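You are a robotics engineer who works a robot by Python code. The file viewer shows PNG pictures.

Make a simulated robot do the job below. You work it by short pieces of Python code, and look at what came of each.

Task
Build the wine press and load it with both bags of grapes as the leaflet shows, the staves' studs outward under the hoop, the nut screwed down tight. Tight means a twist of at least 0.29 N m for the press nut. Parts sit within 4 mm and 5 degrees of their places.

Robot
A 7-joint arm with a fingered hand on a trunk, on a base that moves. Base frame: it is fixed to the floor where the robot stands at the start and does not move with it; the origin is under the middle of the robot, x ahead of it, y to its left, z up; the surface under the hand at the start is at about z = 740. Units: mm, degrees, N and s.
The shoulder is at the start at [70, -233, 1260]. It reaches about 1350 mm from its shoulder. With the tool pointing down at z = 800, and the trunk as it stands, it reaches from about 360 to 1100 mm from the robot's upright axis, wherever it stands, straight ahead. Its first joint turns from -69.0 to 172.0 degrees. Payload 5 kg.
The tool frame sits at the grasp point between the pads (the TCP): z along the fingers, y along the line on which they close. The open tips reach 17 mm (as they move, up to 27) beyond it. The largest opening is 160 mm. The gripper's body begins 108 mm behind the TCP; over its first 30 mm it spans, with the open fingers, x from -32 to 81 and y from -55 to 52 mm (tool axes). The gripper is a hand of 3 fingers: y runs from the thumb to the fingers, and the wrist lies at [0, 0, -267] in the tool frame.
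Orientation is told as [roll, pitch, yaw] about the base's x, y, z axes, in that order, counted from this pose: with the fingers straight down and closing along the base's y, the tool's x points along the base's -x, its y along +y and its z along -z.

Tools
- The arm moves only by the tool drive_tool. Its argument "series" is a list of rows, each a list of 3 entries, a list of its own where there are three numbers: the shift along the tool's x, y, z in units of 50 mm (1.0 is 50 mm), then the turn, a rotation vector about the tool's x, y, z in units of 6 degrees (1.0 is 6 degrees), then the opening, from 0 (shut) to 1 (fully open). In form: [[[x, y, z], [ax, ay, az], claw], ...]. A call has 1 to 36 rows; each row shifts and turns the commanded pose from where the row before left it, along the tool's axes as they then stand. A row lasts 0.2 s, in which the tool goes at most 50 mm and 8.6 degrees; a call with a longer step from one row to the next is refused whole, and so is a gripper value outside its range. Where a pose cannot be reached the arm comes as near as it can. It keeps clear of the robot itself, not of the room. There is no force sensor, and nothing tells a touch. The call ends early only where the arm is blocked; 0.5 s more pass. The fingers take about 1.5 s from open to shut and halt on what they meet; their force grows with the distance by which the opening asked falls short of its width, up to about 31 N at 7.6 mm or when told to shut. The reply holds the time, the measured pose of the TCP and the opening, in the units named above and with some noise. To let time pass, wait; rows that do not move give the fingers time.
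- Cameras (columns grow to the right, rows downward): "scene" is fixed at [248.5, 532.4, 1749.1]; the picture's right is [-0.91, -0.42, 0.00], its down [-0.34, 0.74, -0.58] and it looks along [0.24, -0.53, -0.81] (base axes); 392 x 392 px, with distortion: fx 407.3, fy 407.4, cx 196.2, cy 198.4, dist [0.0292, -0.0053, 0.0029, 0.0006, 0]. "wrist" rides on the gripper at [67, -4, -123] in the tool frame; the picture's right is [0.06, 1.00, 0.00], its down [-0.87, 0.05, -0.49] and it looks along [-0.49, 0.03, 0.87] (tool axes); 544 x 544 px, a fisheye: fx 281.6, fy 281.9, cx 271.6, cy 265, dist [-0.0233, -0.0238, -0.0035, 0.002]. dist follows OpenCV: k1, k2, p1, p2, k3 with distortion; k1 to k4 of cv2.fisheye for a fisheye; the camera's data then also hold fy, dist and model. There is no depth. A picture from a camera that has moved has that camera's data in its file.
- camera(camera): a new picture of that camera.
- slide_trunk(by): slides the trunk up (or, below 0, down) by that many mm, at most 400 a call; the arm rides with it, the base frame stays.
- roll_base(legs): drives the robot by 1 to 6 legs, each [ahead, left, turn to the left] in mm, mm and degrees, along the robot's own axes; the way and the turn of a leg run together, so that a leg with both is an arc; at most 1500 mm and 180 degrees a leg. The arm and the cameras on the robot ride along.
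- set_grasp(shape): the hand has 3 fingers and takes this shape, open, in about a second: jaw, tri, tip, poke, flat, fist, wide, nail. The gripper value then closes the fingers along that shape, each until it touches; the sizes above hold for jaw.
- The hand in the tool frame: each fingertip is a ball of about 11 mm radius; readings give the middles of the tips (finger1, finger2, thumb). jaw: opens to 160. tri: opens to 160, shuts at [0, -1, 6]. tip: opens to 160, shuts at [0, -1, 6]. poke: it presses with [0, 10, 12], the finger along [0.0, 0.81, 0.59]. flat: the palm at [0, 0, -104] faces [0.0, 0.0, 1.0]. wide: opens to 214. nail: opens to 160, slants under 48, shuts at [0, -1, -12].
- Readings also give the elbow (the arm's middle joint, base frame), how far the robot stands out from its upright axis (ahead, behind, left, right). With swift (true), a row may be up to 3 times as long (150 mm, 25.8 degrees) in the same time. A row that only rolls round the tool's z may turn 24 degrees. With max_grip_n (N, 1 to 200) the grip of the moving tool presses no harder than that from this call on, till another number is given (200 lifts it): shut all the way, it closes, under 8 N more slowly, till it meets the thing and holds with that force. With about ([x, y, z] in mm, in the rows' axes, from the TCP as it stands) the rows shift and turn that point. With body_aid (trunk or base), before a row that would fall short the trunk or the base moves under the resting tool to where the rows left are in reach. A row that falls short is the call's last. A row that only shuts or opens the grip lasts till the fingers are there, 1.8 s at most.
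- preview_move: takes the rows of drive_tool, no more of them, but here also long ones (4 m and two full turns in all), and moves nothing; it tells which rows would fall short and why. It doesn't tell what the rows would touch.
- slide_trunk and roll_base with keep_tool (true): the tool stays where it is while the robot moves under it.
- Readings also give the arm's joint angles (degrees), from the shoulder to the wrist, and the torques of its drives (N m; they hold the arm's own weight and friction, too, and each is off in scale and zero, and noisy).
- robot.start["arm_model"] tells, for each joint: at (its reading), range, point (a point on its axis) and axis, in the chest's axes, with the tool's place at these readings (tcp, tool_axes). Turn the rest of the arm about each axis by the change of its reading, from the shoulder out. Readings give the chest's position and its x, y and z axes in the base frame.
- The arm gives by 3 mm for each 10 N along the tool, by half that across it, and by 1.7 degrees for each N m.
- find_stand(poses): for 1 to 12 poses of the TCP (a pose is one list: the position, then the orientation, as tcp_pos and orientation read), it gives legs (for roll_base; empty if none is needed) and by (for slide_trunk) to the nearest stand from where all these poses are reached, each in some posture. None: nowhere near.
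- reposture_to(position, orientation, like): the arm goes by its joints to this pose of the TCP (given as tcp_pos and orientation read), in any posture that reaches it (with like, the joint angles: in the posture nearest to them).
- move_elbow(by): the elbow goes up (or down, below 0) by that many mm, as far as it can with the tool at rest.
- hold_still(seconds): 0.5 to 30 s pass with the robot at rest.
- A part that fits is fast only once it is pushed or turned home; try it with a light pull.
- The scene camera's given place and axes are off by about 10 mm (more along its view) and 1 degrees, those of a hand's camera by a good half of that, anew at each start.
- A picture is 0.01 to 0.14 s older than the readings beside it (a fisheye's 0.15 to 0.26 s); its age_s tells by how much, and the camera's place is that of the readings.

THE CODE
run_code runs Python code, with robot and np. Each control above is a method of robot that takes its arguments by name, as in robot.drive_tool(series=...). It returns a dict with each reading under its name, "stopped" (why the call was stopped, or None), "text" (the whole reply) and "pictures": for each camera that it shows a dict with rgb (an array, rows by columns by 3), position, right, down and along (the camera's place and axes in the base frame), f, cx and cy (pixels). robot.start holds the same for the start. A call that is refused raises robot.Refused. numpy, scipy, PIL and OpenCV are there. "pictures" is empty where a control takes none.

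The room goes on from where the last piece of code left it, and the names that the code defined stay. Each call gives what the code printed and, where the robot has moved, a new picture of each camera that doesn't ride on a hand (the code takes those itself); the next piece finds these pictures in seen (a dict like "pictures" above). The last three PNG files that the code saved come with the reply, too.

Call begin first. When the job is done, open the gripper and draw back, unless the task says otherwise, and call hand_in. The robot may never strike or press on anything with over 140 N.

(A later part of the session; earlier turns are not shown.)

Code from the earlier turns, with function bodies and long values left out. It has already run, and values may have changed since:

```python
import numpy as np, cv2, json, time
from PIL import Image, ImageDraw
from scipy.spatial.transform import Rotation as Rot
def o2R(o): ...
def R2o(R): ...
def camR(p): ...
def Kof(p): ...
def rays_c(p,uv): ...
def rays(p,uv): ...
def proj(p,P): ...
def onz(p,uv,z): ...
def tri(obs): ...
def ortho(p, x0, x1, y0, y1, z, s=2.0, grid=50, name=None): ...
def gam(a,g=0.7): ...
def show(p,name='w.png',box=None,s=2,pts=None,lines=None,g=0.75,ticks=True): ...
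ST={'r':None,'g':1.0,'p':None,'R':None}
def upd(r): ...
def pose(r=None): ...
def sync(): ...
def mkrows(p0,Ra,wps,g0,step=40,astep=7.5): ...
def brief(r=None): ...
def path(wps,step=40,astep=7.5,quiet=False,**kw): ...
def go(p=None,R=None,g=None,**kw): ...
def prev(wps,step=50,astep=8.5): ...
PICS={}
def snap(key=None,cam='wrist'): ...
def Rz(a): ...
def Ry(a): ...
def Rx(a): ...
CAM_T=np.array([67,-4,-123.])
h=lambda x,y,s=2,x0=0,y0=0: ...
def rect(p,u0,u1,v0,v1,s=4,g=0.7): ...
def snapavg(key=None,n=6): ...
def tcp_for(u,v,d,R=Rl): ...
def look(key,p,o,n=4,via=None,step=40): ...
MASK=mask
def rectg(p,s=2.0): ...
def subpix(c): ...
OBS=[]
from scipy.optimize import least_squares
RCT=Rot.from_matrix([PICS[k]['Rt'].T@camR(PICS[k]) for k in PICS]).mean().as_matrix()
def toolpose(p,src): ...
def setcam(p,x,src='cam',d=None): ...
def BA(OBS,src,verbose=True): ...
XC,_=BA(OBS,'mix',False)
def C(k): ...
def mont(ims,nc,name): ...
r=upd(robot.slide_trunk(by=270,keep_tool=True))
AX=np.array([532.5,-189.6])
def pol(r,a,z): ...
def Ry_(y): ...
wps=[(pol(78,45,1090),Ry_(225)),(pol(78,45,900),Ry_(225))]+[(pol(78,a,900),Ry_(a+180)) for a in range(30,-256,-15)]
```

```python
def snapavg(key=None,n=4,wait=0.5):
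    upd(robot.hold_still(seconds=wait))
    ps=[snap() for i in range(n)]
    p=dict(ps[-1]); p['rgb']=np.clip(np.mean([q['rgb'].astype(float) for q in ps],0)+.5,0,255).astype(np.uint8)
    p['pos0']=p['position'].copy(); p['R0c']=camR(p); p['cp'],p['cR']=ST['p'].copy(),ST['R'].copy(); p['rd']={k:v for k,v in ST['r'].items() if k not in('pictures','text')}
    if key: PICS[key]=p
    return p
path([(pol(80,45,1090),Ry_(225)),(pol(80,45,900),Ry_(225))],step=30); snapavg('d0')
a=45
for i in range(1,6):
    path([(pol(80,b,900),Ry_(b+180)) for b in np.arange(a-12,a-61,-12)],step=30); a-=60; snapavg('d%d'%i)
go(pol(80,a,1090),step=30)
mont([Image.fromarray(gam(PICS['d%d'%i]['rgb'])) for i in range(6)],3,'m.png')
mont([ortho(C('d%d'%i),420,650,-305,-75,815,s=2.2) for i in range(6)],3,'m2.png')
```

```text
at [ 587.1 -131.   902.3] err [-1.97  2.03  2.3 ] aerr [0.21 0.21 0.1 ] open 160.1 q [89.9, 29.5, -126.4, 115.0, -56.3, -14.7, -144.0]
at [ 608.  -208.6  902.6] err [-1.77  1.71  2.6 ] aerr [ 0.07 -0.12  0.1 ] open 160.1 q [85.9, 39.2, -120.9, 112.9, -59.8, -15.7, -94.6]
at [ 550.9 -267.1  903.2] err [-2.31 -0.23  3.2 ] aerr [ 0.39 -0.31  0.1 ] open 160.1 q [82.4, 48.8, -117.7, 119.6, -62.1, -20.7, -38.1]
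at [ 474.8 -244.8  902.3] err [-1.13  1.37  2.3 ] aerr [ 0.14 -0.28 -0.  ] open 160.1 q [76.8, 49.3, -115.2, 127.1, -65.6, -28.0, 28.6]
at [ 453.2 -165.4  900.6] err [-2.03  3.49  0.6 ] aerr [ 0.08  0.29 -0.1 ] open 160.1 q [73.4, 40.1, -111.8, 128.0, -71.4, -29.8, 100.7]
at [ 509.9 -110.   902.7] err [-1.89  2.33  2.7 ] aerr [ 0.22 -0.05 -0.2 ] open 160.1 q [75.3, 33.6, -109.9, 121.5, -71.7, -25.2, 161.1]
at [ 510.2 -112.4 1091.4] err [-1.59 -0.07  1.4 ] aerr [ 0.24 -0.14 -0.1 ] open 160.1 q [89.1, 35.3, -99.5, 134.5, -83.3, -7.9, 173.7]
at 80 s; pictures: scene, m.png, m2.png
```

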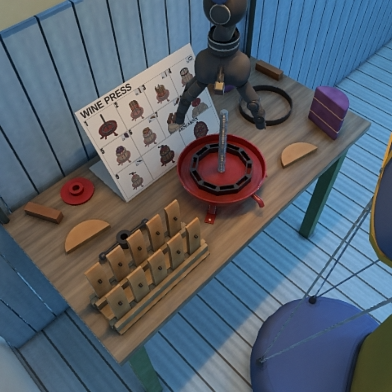

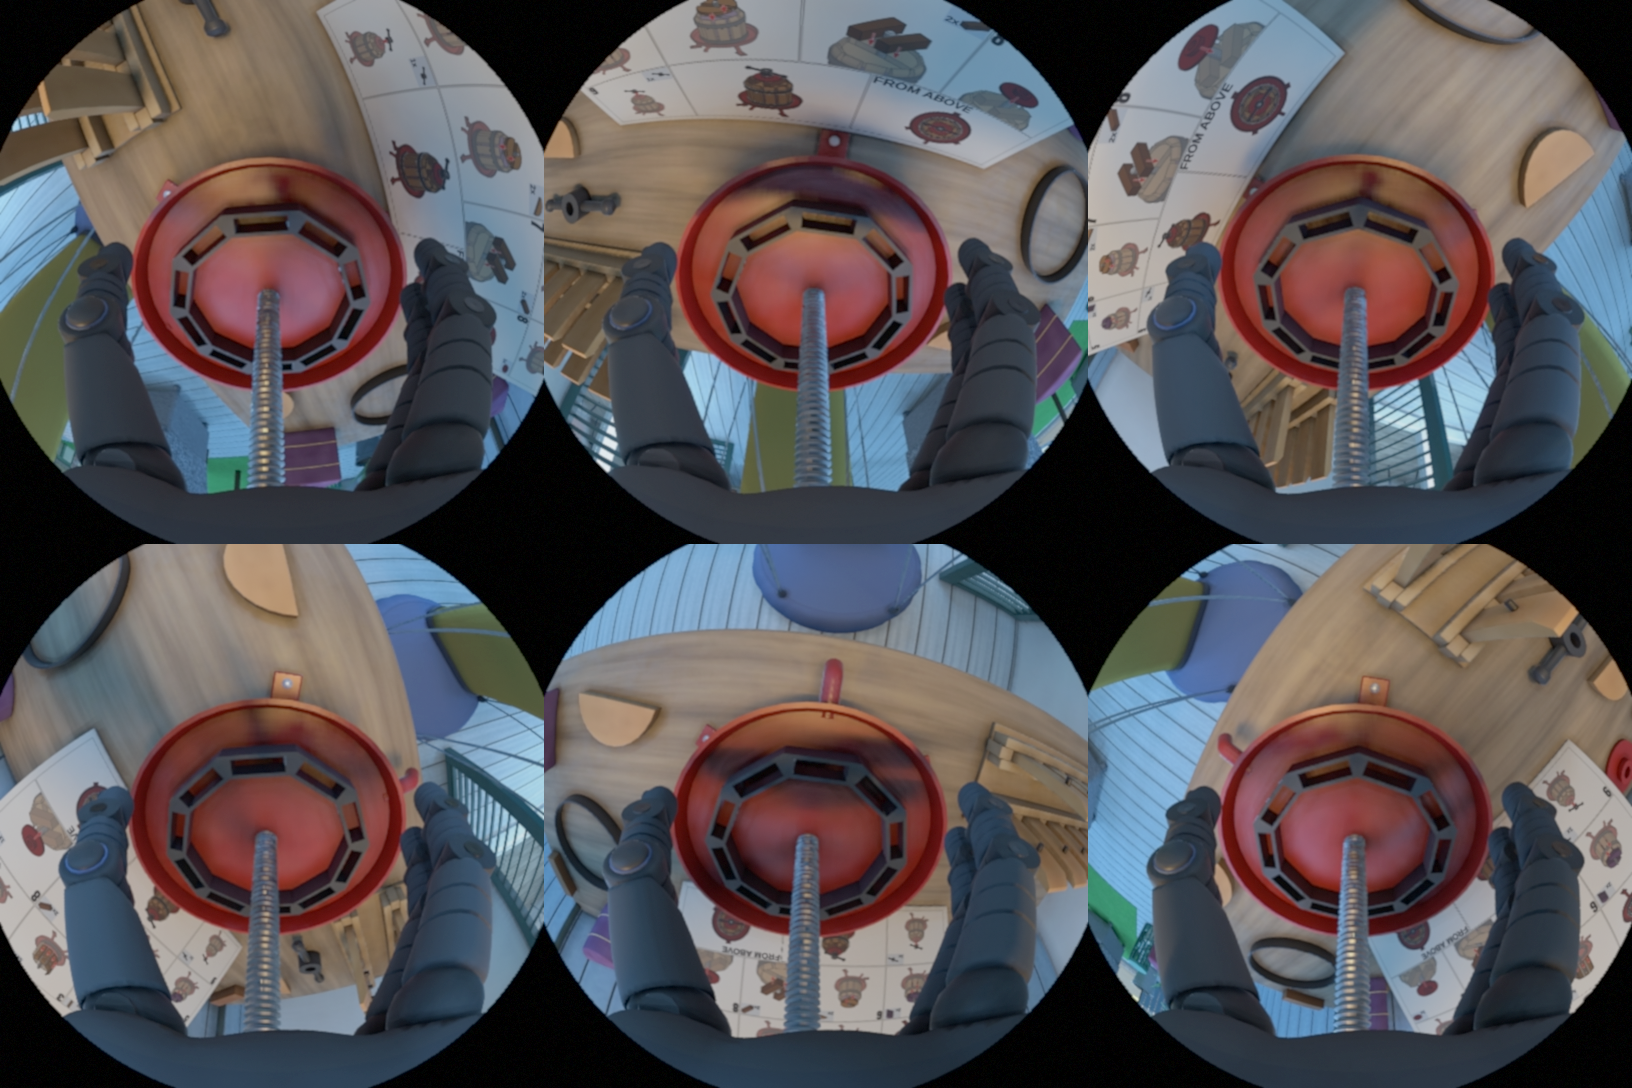

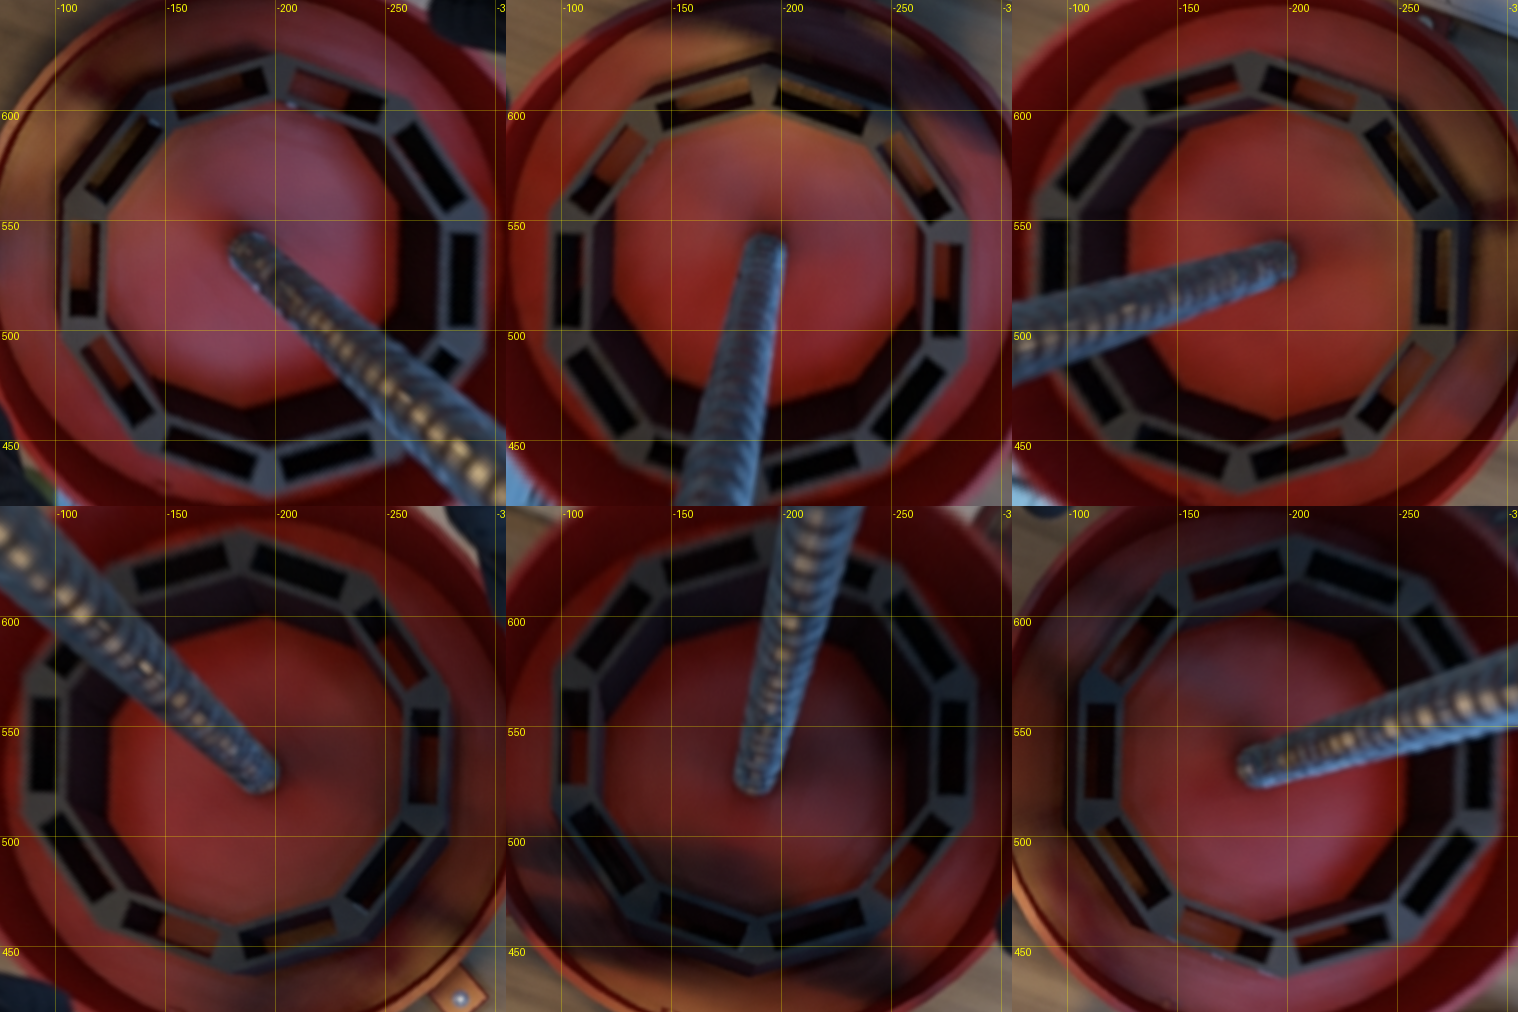

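```python
from scipy.ndimage import map_coordinates
def ring_edges(m):
    cx,cy,z,ph,ri,ro,si,so,hl=m; P=[];T=[];E=[]
    for k in range(10):
        a=np.radians(ph+36*k); n=np.array([np.cos(a),np.sin(a),0]); t=np.array([-np.sin(a),np.cos(a),0]); c=np.array([cx,cy,z])
        for e,(r,L) in enumerate(((ri,19),(ro,24),(si,16),(so,16))):
            for s in np.linspace(-L,L,5): P.append(c+r*n+s*t); T.append(t); E.append(e)
        for sg in (-1,1):
            for dr in (-2,0,2): P.append(c+((si+so)/2+dr)*n+sg*hl*t); T.append(n); E.append(4)
    return np.array(P),np.array(T),np.array(E)
def find_edges(q,P,T,w=2.5,mask=None,minc=3.0,chan=None):
    uv=proj(q,P); d=proj(q,P+T*0.5)-uv; d/=np.linalg.norm(d,axis=1)[:,None]+1e-9; n=np.c_[-d[:,1],d[:,0]]
    s=np.arange(-w-0.75,w+0.76,0.25); img=q['rgb'].astype(float) if chan is None else chan
    if img.ndim==2: img=img[...,None]
    prof=0
    for o in (-1,0,1):
        pp=uv[:,None,:]+s[None,:,None]*n[:,None,:]+o*d[:,None,:]
        prof=prof+np.stack([map_coordinates(img[...,c],[pp[...,1],pp[...,0]],order=1,mode='nearest') for c in range(img.shape[2])],-1)/3
    g=np.linalg.norm(prof[:,4:]-prof[:,:-4],axis=-1); ss=s[2:-2]
    i=g.argmax(1); ok=(i>0)&(i<len(ss)-1); ii=np.clip(i,1,len(ss)-2); r=np.arange(len(i))
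    den=g[r,ii-1]-2*g[r,ii]+g[r,ii+1]; off=ss[ii]+0.25*.5*(g[r,ii-1]-g[r,ii+1])/np.where(den==0,1,den)
    ok&=g[r,ii]>minc; ok&=(uv>2).all(1)&(uv<541).all(1)
    if mask is not None:
        u=np.clip(uv.round().astype(int),0,543); ok&=mask[u[:,1],u[:,0]]>0
    return uv+off[:,None]*n,n,ok,g[r,ii]
def vis_spindle(q,P,rad=13):
    c=q['position']; d=P-c; t=np.clip(((AX-c[:2])@d[:,:2].T)/np.sum(d[:,:2]**2,1),0,1); X=c+d*t[:,None]
    return ~((np.linalg.norm(X[:,:2]-AX,axis=1)<rad)&(X[:,2]<1060))
m=np.array([532.5,-189.6,828,-19,70.5,88.5,73.5,85,21.5])
keys=['c1','c2','c3','c4','c5','c6','a1','a2']+['d%d'%i for i in range(6)]
D={k:np.zeros(6) for k in PICS}
lk=sorted(set(o[0] for o in OBS if o[0]!='c6')); lidx={k:np.array([o[1] for o in OBS if o[0]==k]) for k in lk}; luv={k:np.array([o[2] for o in OBS if o[0]==k]) for k in lk}
allk=sorted(set(keys)|set(lk)); x=XC.copy()
for it,w in enumerate((2.5,2.0,1.5,1.5)):
    P,T,E=ring_edges(m); EO={}
    for k in keys:
        q=setcam(PICS[k],x,'mix',D[k]); e,n,ok,g=find_edges(q,P,T,w,MASK,5); ok&=vis_spindle(q,P); EO[k]=(e[ok],n[ok],ok)
    def f(v,parts=False):
        xx=v[:6]; mm=v[6:15]; dd=v[15:].reshape(-1,6); cams={k:setcam(PICS[k],xx,'mix',dd[i]) for i,k in enumerate(allk)}
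        P,T,E=ring_edges(mm); r1=[np.sum((proj(cams[k],P[EO[k][2]])-EO[k][0])*EO[k][1],1)/0.8 for k in keys]
        A=np.zeros((120,3,3))+1e-9*np.eye(3); b=np.zeros((120,3))
        for k in lk:
            q=cams[k]; d=rays(q,luv[k]); M=np.eye(3)-d[:,:,None]*d[:,None,:]; A[lidx[k]]+=M; b[lidx[k]]+=M@q['position']
        X=np.linalg.solve(A,b[...,None])[...,0]; r2=[(proj(cams[k],X[lidx[k]])-luv[k]).ravel()/0.8 for k in lk]
        if parts: return r1,r2,X
        r=np.concatenate(r1+r2); r=r/(1+r**2)**0.25
        return np.concatenate([r,(dd[:,:3]/0.7).ravel(),(dd[:,3:]/0.08).ravel(),xx[:3]/5,xx[3:]/0.6])
    s=least_squares(f,np.concatenate([x,m]+[D[k] for k in allk]),max_nfev=8)
    x=s.x[:6]; m=s.x[6:15]; D.update({k:s.x[15+6*i:21+6*i] for i,k in enumerate(allk)}); print(x,m)
r1,r2,XL=f(s.x,True); print([round(r.std()*.8,2) for r in r1],[round(r.std()*.8,2) for r in r2])
for k in allk:
    t,R=toolpose(PICS[k],'mix'); t=t+D[k][:3]
    print(k,D[k],' true-cmd',t-PICS[k]['cp'],' true-cam',t-toolpose(PICS[k],'cam')[0],' true-read',t-PICS[k]['tcp'])
```

```text
[ 5.36 -0.93 -1.   -0.06  0.6  -0.12] [ 532.39 -190.28  829.2   -19.57   69.56   87.45   72.63   84.94   19.95]
[ 5.31 -1.41 -1.17 -0.08  0.57 -0.1 ] [ 532.25 -190.55  829.99  -19.69   69.23   87.92   72.78   84.82   19.66]
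[ 5.52 -1.44 -1.16 -0.07  0.56 -0.09] [ 532.24 -190.68  829.93  -19.7    69.35   88.31   73.03   84.9    19.66]
[ 5.68 -1.46 -1.11 -0.08  0.55 -0.09] [ 532.2  -190.69  829.73  -19.7    69.42   88.46   73.14   84.97   19.69]
[np.float64(0.69), np.float64(0.72), np.float64(0.72), np.float64(0.73), np.float64(0.56), np.float64(0.71), np.float64(0.68), np.float64(0.8), np.float64(0.35), np.float64(0.32), np.float64(0.31), np.float64(0.28), np.float64(0.24), np.float64(0.3)] [np.float64(0.13), np.float64(0.13), np.float64(0.1), np.float64(0.22), np.float64(0.14), np.float64(0.25), np.float64(0.29), np.float64(0.29), np.float64(0.2), np.float64(0.19), np.float64(0.27), np.float64(0.45), np.float64(0.37), np.float64(0.37), np.float64(0.25), np.float64(0.15)]
a1 [ 0.21  0.75 -0.39 -0.03  0.05  0.01]  true-cmd [-0.27 -0.08  2.67]  true-cam [0.29 1.18 0.45]  true-read [ 0.13  0.32 -1.23]
a2 [-0.12  0.32  0.07  0.07 -0.03  0.1 ]  true-cmd [-1.47 -1.73  2.15]  true-cam [-0.57  1.06  0.5 ]  true-read [ 0.33 -0.43 -0.35]
c1 [ 0.49  0.2   1.12  0.05 -0.05 -0.  ]  true-cmd [-1.81 -1.61  1.28]  true-cam [0.09 0.6  1.85]  true-read [ 0.89 -0.21  0.38]
c2 [ 0.62 -0.38  2.11 -0.07  0.09  0.  ]  true-cmd [-0.49 -1.27  2.96]  true-cam [0.52 0.91 2.56]  true-read [ 0.71 -1.67  1.66]
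c3 [-0.63 -0.8   1.62 -0.01 -0.01  0.01]  true-cmd [-1.71 -1.57  1.34]  true-cam [-0.96 -0.92  2.2 ]  true-read [-0.31 -0.67  1.04]
c4 [-0.19 -0.35  3.06 -0.06  0.04 -0.03]  true-cmd [-1.68  0.85  4.04]  true-cam [ 0.1  -0.05  3.98]  true-read [-0.48 -0.65  2.14]
c5 [ 1.12  0.46 -0.69  0.03 -0.07  0.  ]  true-cmd [-0.3  -0.68 -1.12]  true-cam [1.14 1.61 0.75]  true-read [ 1.1  -0.68 -2.12]
c6 [ 0.26  0.21  1.71  0.05 -0.02  0.03]  true-cmd [-0.89  1.4   3.53]  true-cam [0.81 1.22 2.59]  true-read [-0.29 -0.8   0.83]
d0 [-0.31 -1.39 -0.74 -0.03 -0.01 -0.03]  true-cmd [-1.68 -0.47  1.19]  true-cam [-1.01 -0.38 -0.27]  true-read [ 0.38 -2.4  -1.21]
d1 [-0.3  -0.13 -0.91 -0.03  0.02 -0.03]  true-cmd [-1.79  2.15  0.74]  true-cam [-0.49 -0.61  0.05]  true-read [-0.11  0.34 -1.86]
d2 [ 0.65  1.65 -1.49 -0.   -0.   -0.06]  true-cmd [-0.98  1.29 -0.13]  true-cam [0.28 1.68 0.14]  true-read [ 1.03  1.62 -3.13]
d3 [ 0.9   0.72 -1.41 -0.01 -0.01  0.01]  true-cmd [ 0.92  1.22 -0.08]  true-cam [ 0.15  1.59 -0.45]  true-read [ 1.65 -0.15 -2.38]
d4 [ 1.66 -0.71 -0.98  0.01 -0.02 -0.  ]  true-cmd [ 0.62  1.71 -0.28]  true-cam [ 0.68  0.36 -0.97]  true-read [ 2.64 -1.78 -0.98]
d5 [ 0.93 -1.52 -1.35 -0.02  0.01  0.03]  true-cmd [-0.73 -0.22  0.76]  true-cam [ 0.7  -0.4  -0.45]  true-read [ 1.16 -2.64 -2.24]
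l1 [-0.43 -0.01 -0.04  0.01 -0.01 -0.03]  true-cmd [-2.05 -0.8   1.45]  true-cam [-0.46  0.83  0.65]  true-read [-0.4  -0.86 -0.72]
l10 [-0.78  0.45 -0.18  0.01 -0.   -0.03]  true-cmd [-0.72 -0.6   1.14]  true-cam [-0.39  0.82  0.67]  true-read [-1.16  0.08 -1.02]
l2 [-0.33  0.81 -0.08 -0.01  0.01  0.01]  true-cmd [-2.16 -0.28  0.85]  true-cam [-0.81  2.38  0.77]  true-read [ 0.16 -0.77 -0.93]
l3 [ 0.39  0.65 -0.21 -0.02 -0.01  0.02]  true-cmd [-1.78 -0.73  1.21]  true-cam [0.45 1.55 1.05]  true-read [ 0.34 -0.26 -1.46]
l4 [-0.5   0.87 -0.77  0.02  0.01  0.03]  true-cmd [ 0.32 -0.8   1.23]  true-cam [-1.54  2.21  0.01]  true-read [ 0.53 -0.48 -1.55]
l5 [-1.03  0.67 -0.18  0.03 -0.    0.02]  true-cmd [-2.44 -0.32  1.47]  true-cam [-1.22  1.91  0.89]  true-read [-0.83 -0.56 -1.25]
l6 [-0.08 -0.81 -0.34 -0.03  0.    0.01]  true-cmd [-0.38 -1.59  0.6 ]  true-cam [0.39 1.27 0.38]  true-read [-0.54 -2.89 -1.07]
l7 [-1.04 -0.07 -0.52  0.02 -0.01 -0.01]  true-cmd [-1.39  0.06  1.9 ]  true-cam [-0.55  0.98  1.13]  true-read [-1.52 -1.12 -2.18]
l8 [-0.55 -0.33 -0.31  0.04 -0.02 -0.06]  true-cmd [-0.65  1.67  1.31]  true-cam [-0.76  0.71 -0.06]  true-read [-0.33 -1.37 -0.57]
l9 [-1.33 -1.26  0.41 -0.02  0.01 -0.05]  true-cmd [-0.54 -0.06  0.85]  true-cam [-1.2  -0.28  1.15]  true-read [-1.45 -2.24 -0.33]
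w0 [ 0.39  0.01  0.47 -0.04 -0.04  0.02]  true-cmd [ 0.67 -0.76  0.1 ]  true-cam [0.1  0.78 0.83]  true-read [ 0.67 -0.76  0.1 ]
at 80 s; pictures: none, as the robot has not moved
```

```python
XC=x.copy(); RING=m.copy(); AX=m[:2].copy(); PH=-19.7
dep=np.array([np.cos(np.radians(PH)),np.sin(np.radians(PH)),0]); lat=np.array([-dep[1],dep[0],0]); UP=np.array([0,0,1.])
def TW(d,l,z): return np.array([AX[0],AX[1],0])+d*dep+l*lat+z*UP
def TT(P): 
    P=np.array(P,float); Q=P-np.array([AX[0],AX[1],0]); return np.stack([Q@dep,Q@lat,Q@UP],-1)
print(TT([[520,380,740],[560,170,740],[700,100,740]]))
path([(TW(-20,150,1090),Ry_(-19.7))])
look('r1',TW(-90,260,990),[0,0,-19.7],via=[(TW(-90,260,1090),Ry_(-19.7))])
look('r2',TW(-90,420,990),[0,0,-19.7])
look('r3',TW(-50,380,990),[0,0,70.3])
look('r4',TW(-50,220,990),[0,0,70.3])
mont([Image.fromarray(gam(PICS['r%d'%i]['rgb'])).resize((816,816),Image.BICUBIC) for i in range(1,5)],2,'m.png')
```

```text
[[-203.86  533.17  740.  ]
 [ -95.41  348.95  740.  ]
 [  59.99  330.24  740.  ]]
at [ 563.   -40.4 1091.2] err [-0.93  2.32  1.2 ] aerr [-0.03 -0.09  0.2 ] open 160.1 q [101.2, 24.0, -114.3, 125.4, -68.3, -3.0, 118.2]
at [534.6  87.2 991.7] err [-0.51  2.77  1.7 ] aerr [ 0.09 -0.03  0.1 ] open 160.1 q [91.6, 8.5, -116.2, 115.4, -65.8, -9.7, 124.3]
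at [590.6 238.2 992.3] err [1.56 3.13 2.3 ] aerr [ 0.09 -0.03  0.1 ] open 160.1 q [90.6, -4.9, -113.1, 96.1, -67.1, -2.2, 120.3]
at [613.3 184.  990.7] err [0.08 0.07 0.7 ] aerr [-0.16 -0.15  0.  ] open 160.1 q [101.0, -4.8, -125.6, 100.8, -52.4, 4.0, 33.3]
at [557.   32.3 990.8] err [-2.28 -0.99  0.8 ] aerr [-0.03 -0.09  0.1 ] open 160.1 q [100.8, 9.5, -127.5, 117.7, -53.5, -6.3, 32.3]
at 92 s; pictures: scene, m.png
```

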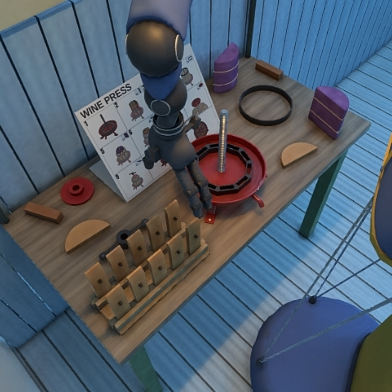

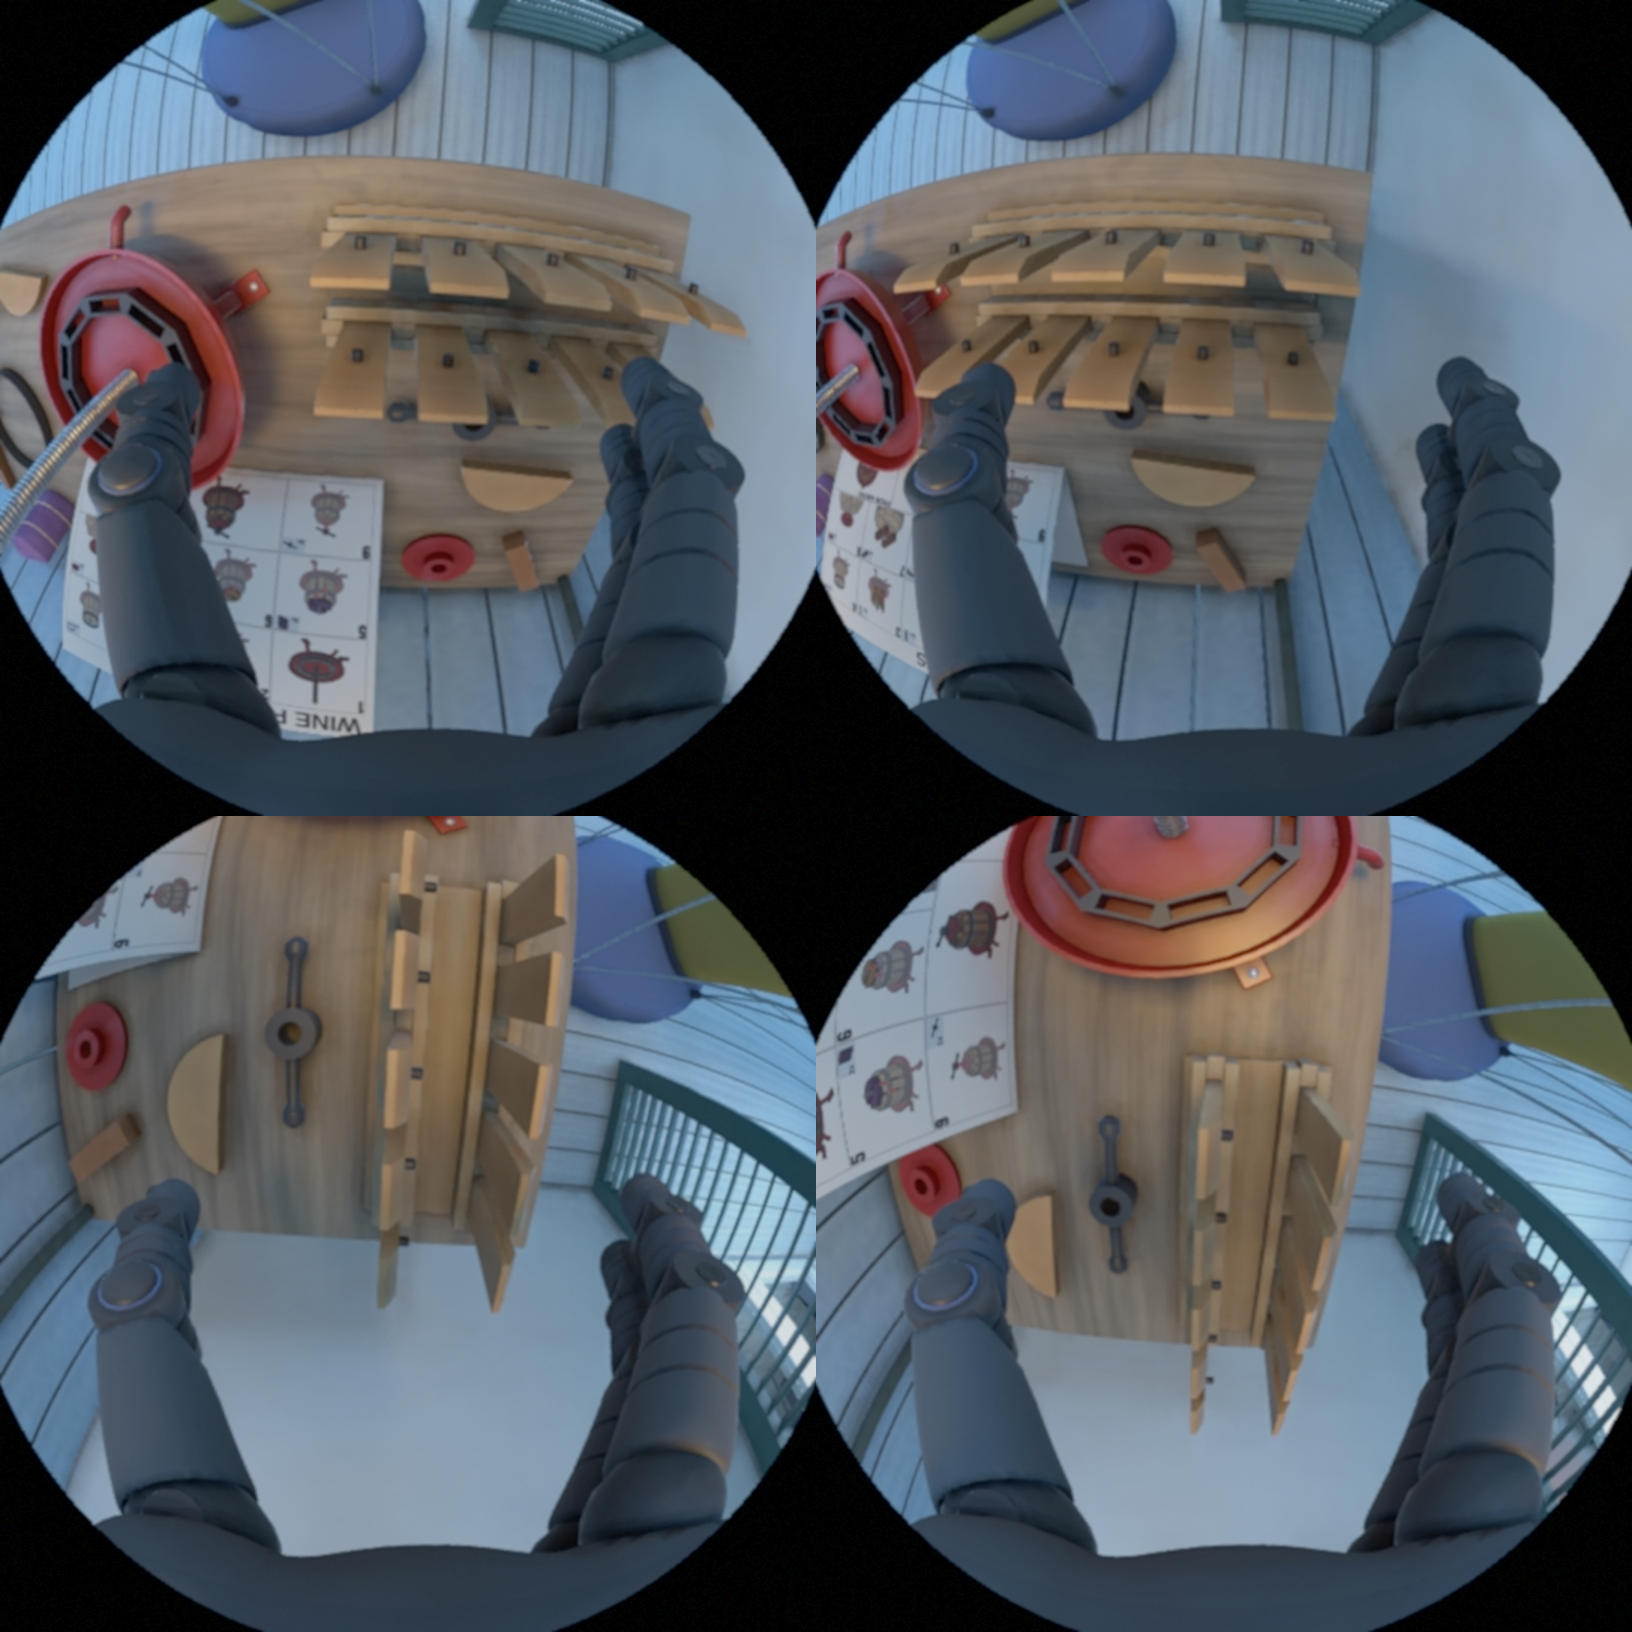

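```python
def orthoT(p,d0,d1,l0,l1,z,s=2.0,grid=50,name=None,g=0.75,lines=None):
    ds=np.arange(d1,d0,-1/s); ls=np.arange(l1,l0,-1/s); Dd,L=np.meshgrid(ds,ls,indexing='ij')
    P=TW(0,0,z)+Dd.reshape(-1,1)*dep+L.reshape(-1,1)*lat
    uv=proj(p,P).astype(np.float32).reshape(len(ds),len(ls),2)
    I=Image.fromarray(gam(cv2.remap(p['rgb'],uv[...,0],uv[...,1],cv2.INTER_CUBIC),g)); d=ImageDraw.Draw(I,'RGBA')
    if grid:
        for x in np.arange(np.ceil(d0/grid)*grid,d1,grid):
            d.line([(0,(d1-x)*s),(I.width,(d1-x)*s)],fill=(255,255,0,60)); d.text((2,(d1-x)*s),str(int(x)),fill=(255,255,0,255))
        for y in np.arange(np.ceil(l0/grid)*grid,l1,grid):
            d.line([((l1-y)*s,0),((l1-y)*s,I.height)],fill=(255,255,0,60)); d.text(((l1-y)*s+2,2),str(int(y)),fill=(255,255,0,255))
    for Ln in (lines or []):
        d.line([((l1-q[1])*s,(d1-q[0])*s) for q in Ln],fill=(0,255,0,200))
    if name: I.save(name)
    return I
hh=lambda x,y,i:((x-816*(i%2))/1.5-.5,(y-816*(i//2))/1.5-.5)
for nm,o in (('b0 r',[('r1',hh(315,414,0)),('r2',hh(917,397,1)),('r3',hh(406,831,2))]),('b1 r',[('r1',hh(418,421,0)),('r3',hh(397,931,2))]),('f0',[('r1',hh(311,285,0)),('r2',hh(894,292,1)),('r3',hh(556,856,2))]),
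   ('stud b1',[('r1',hh(448,360,0)),('r2',hh(1034,347,1)),('r3',hh(424,976,2)),('r4',hh(1221,1218,3))])):
    X,e=tri([(C(k),u) for k,u in o]); print(nm,TT(X),e)
mont([orthoT(C('r%d'%i),-170,10,150,520,900,s=3.5,grid=20) for i in (1,2,3)],1,'m.png')
```

```text
b0 r [-38.29 211.75 911.46] [0.7, 1.4, 1.0]
b1 r [-38.75 270.63 912.78] [1.0, 1.0]
f0 [-113.34  212.09  912.27] [0.9, 0.3, 1.1]
stud b1 [-53.72 290.37 859.45] [0.5, 0.9, 1.0, 0.3]
at 92 s; pictures: m.png
```

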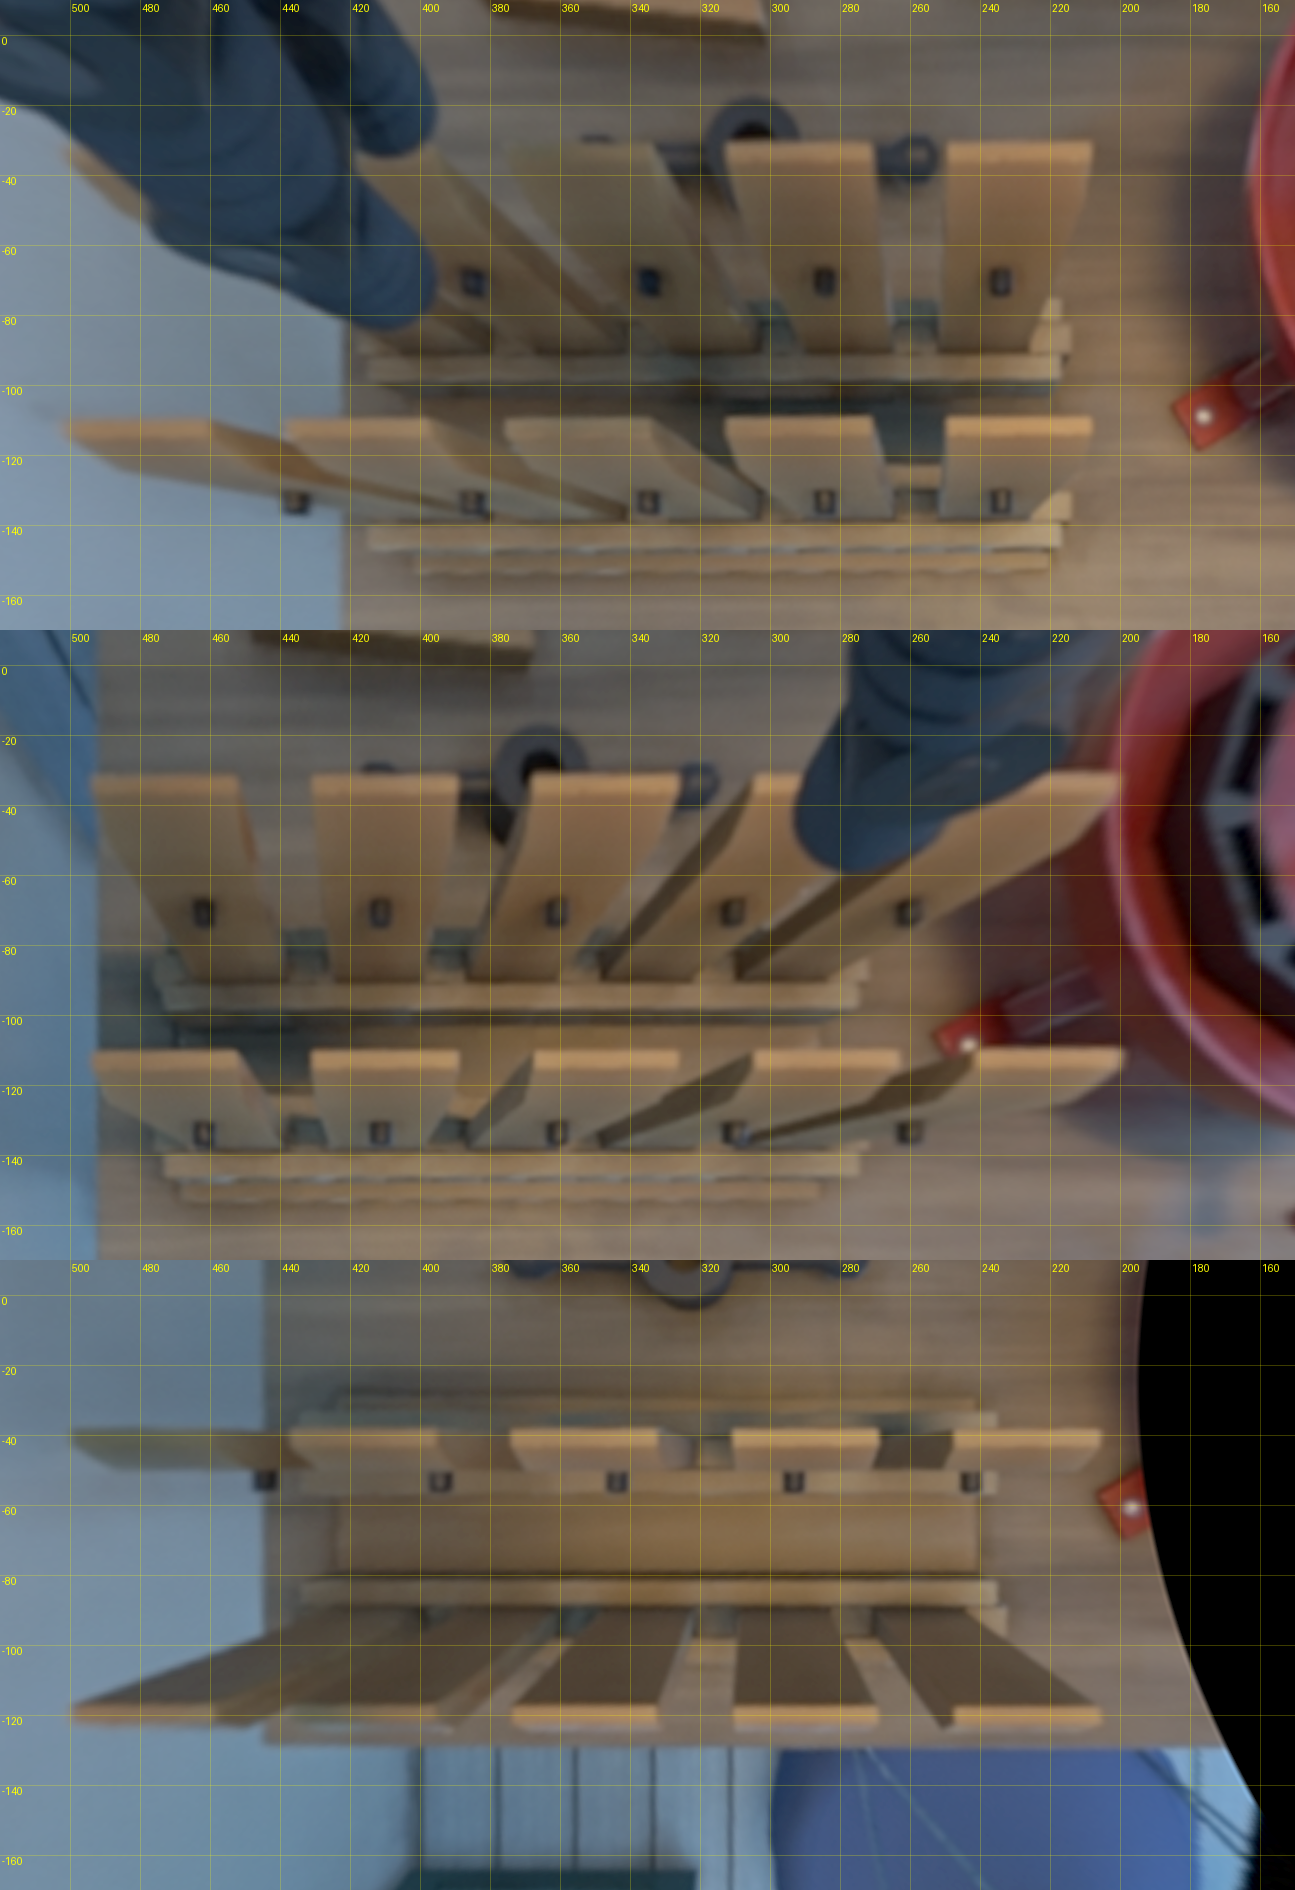

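```python
def plane(p,O,ea,eb,a0,a1,b0,b1,s=4,grid=20,g=0.75,lines=None):
    As=np.arange(a0,a1,1/s); Bs=np.arange(b1,b0,-1/s); A,B=np.meshgrid(As,Bs)
    P=O+A.reshape(-1,1)*ea+B.reshape(-1,1)*eb
    uv=proj(p,P).astype(np.float32).reshape(len(Bs),len(As),2)
    I=Image.fromarray(gam(cv2.remap(p['rgb'],uv[...,0],uv[...,1],cv2.INTER_CUBIC),g)); d=ImageDraw.Draw(I,'RGBA')
    if grid:
        for x in np.arange(np.ceil(a0/grid)*grid,a1,grid):
            d.line([((x-a0)*s,0),((x-a0)*s,I.height)],fill=(255,255,0,50)); d.text(((x-a0)*s+2,2),str(int(x)),fill=(255,255,0,255))
        for y in np.arange(np.ceil(b0/grid)*grid,b1,grid):
            d.line([(0,(b1-y)*s),(I.width,(b1-y)*s)],fill=(255,255,0,50)); d.text((2,(b1-y)*s),str(int(y)),fill=(255,255,0,255))
    for Ln in (lines or []): d.line([((q[0]-a0)*s,(b1-q[1])*s) for q in Ln],fill=(0,255,0,200))
    return I
mont([orthoT(C('r%d'%i),-135,-25,190,510,912.5,s=4.5,grid=20) for i in (1,2,3)],1,'m.png')
look('r5',TW(-80,215,955),o2R([0,0,-19.7])@Rot.from_euler('z',-90,degrees=True).as_matrix()@Ry(0))
mont([plane(C('r1'),TW(-48.5,0,0),lat,UP,190,330,730,930,s=4),plane(C('r2'),TW(-48.5,0,0),lat,UP,370,510,730,930,s=4)],2,'m2.png')
show(C('r5'),'w.png',box=(150,100,450,400),s=4)
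```

```text
at [528.2  40.8 955.3] err [-1.15  2.1   0.3 ] aerr [-0.03 -0.09  0.1 ] open 160.1 q [97.3, 7.8, -128.4, 118.0, -53.3, -10.3, 34.2]
at 94 s; pictures: scene, m.png, m2.png, w.png
```

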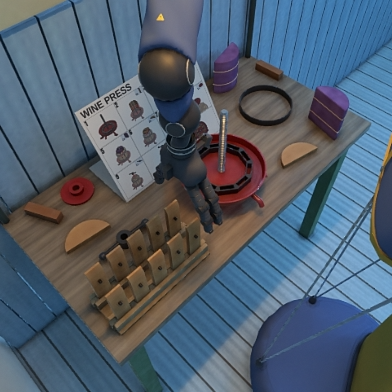

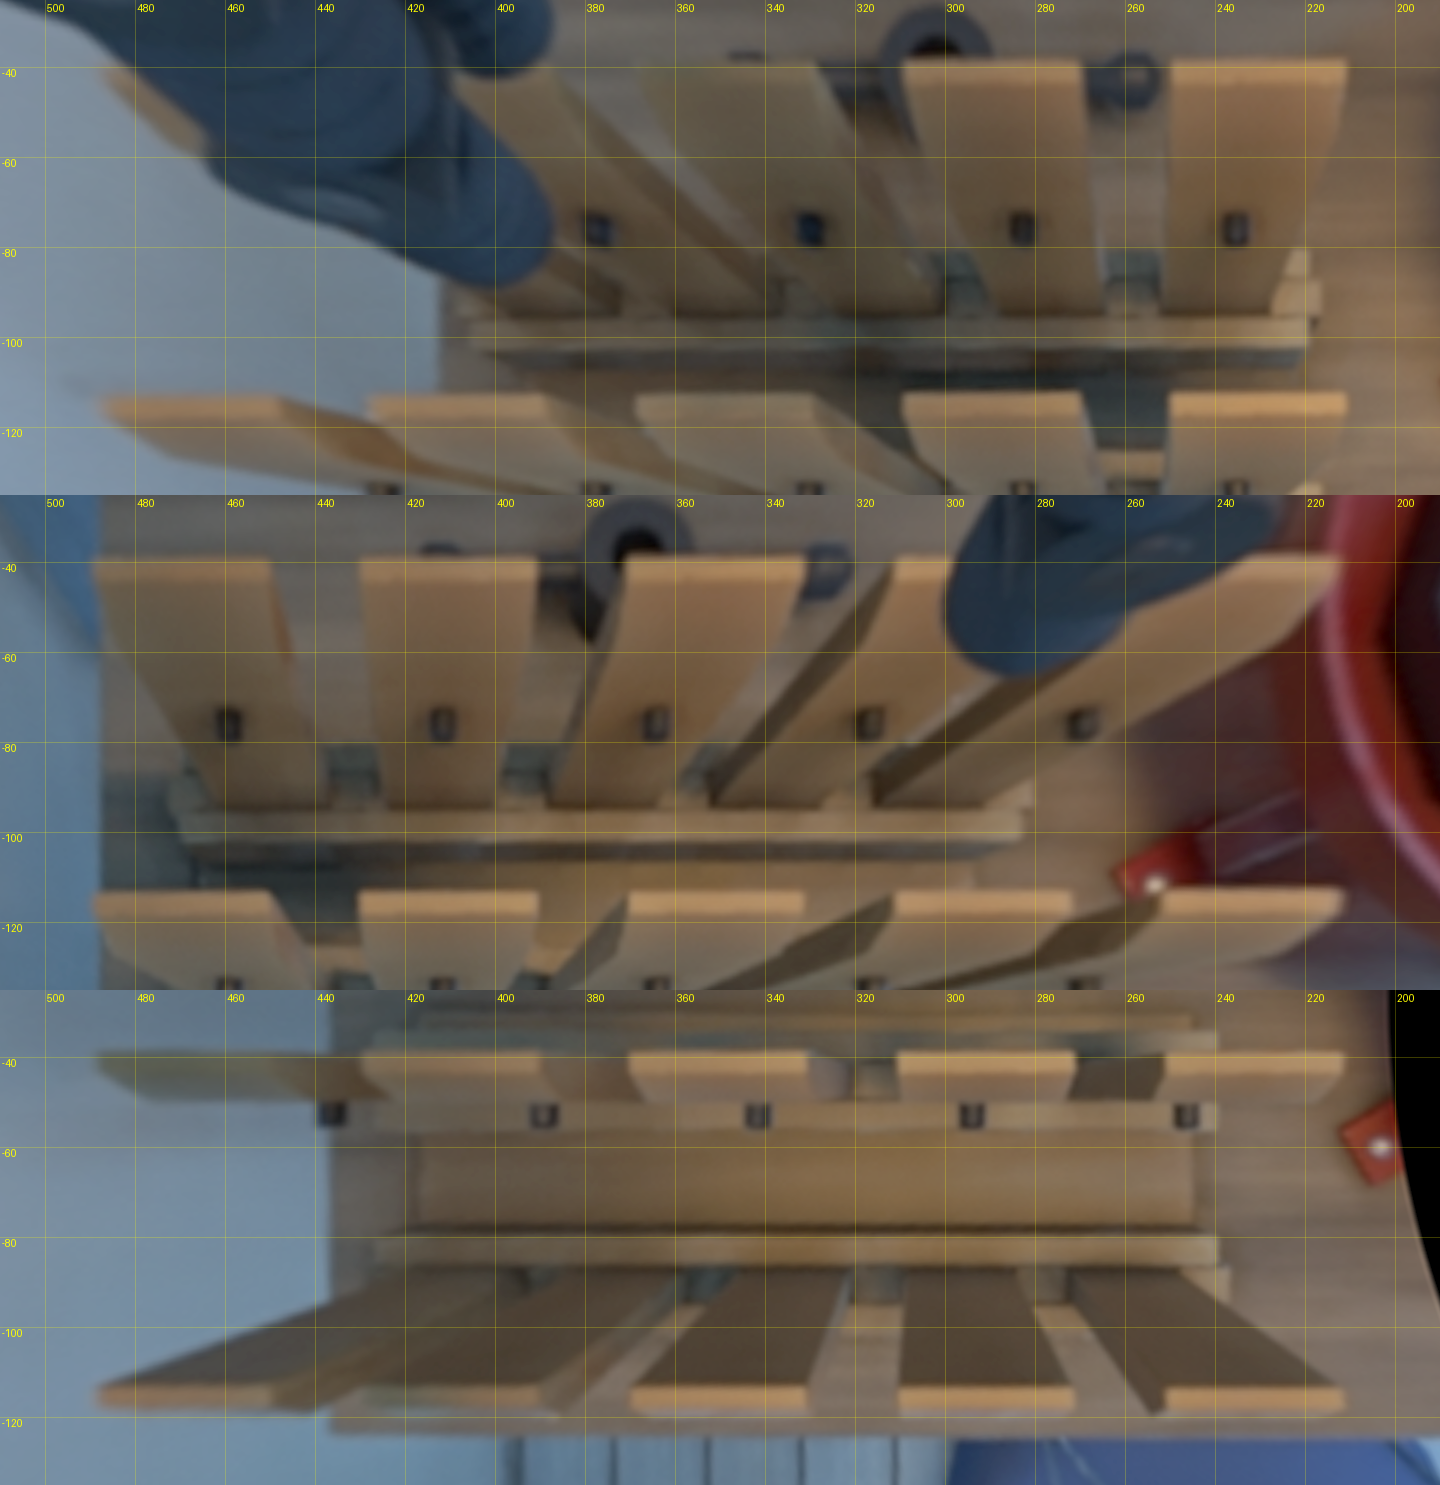

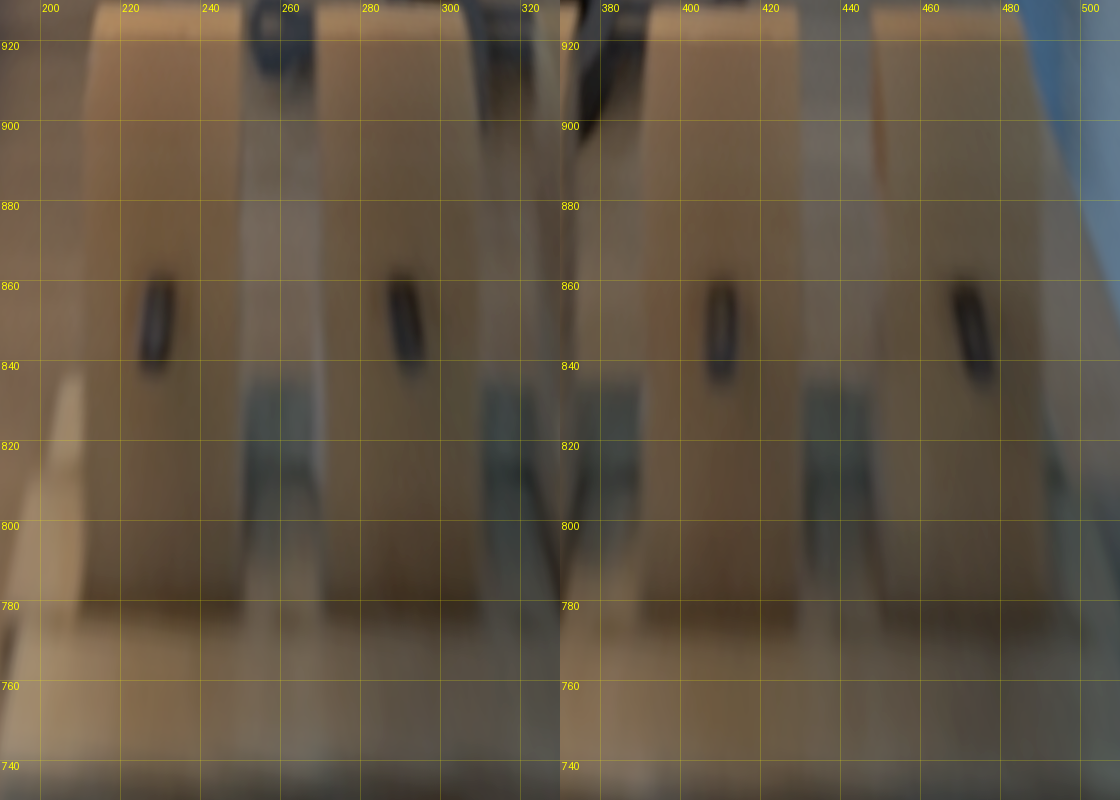

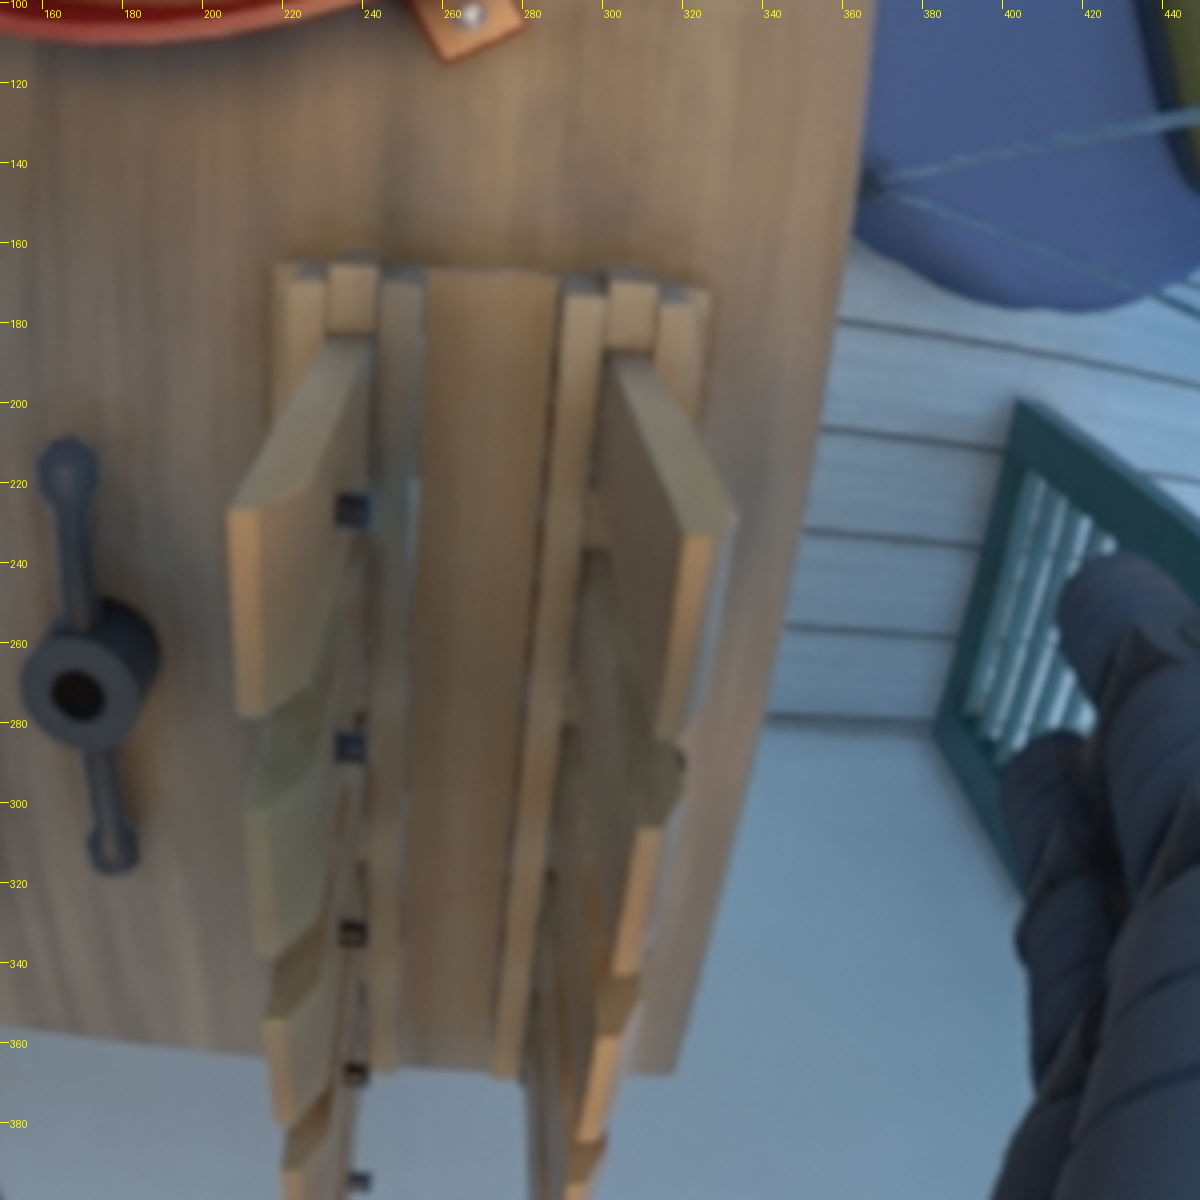

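```python
r=path([(TW(-118.7,231,960),Ry_(70.3),0.25),(None,None),(None,None),(None,None),(None,None),(None,None)])
p=snapavg('s0'); print(ST['r']['text'])
def box_lines(c,R,hx,hy,hz):
    V=lambda a,b,d:c+R@np.array([a*hx,b*hy,d*hz])
    L=[]
    for a in (-1,1):
        for b in (-1,1):
            for e in ((V(a,b,-1),V(a,b,1)),(V(a,-1,b),V(a,1,b)),(V(-1,a,b),V(1,a,b))): L.append(np.linspace(e[0],e[1],8))
    return L
show(C(p),'w.png',lines=box_lines(TW(-118.7,231,832),Ry_(70.3),19.5,5.7,80))
```

```text
at [496.4  68.5 961.8] err [-1.91  1.69  1.8 ] aerr [-0.03 -0.09  0.1 ] open 57.0 q [96.5, 4.6, -126.6, 119.5, -55.0, -11.2, 39.0]
t: 96.0
tcp_pos: [496.4, 68.6, 961.9]
orientation: [-0.1, 0.0, 70.4]
opening: 38.5
shape: jaw
fingertips: [[14.6, 25.7, 6.1], [-14.8, 26.0, 6.0], [-0.3, -31.9, 3.9]]
joint angles: [96.6, 4.6, -126.6, 119.5, -55.0, -11.2, 39.0]
joint torques: [31.58, 0.85, 18.07, 4.44, -0.26, 0.5, -0.48]
elbow: [631.0, -250.9, 1572.0]
trunk travel left (down, up): [-916.0, 24.0]
robot x, y, heading: [1.2, 0.7, 0.1]
stands out: [719.0, 280.0, 280.0, 348.0]
chest position: [7.0, -2.8, 1528.4]
chest axes: [[1.0, 0.0, -0.0045], [0.0, 1.0, 0.0017], [0.0045, -0.0017, 1.0]]
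at 96 s; pictures: scene, w.png
```

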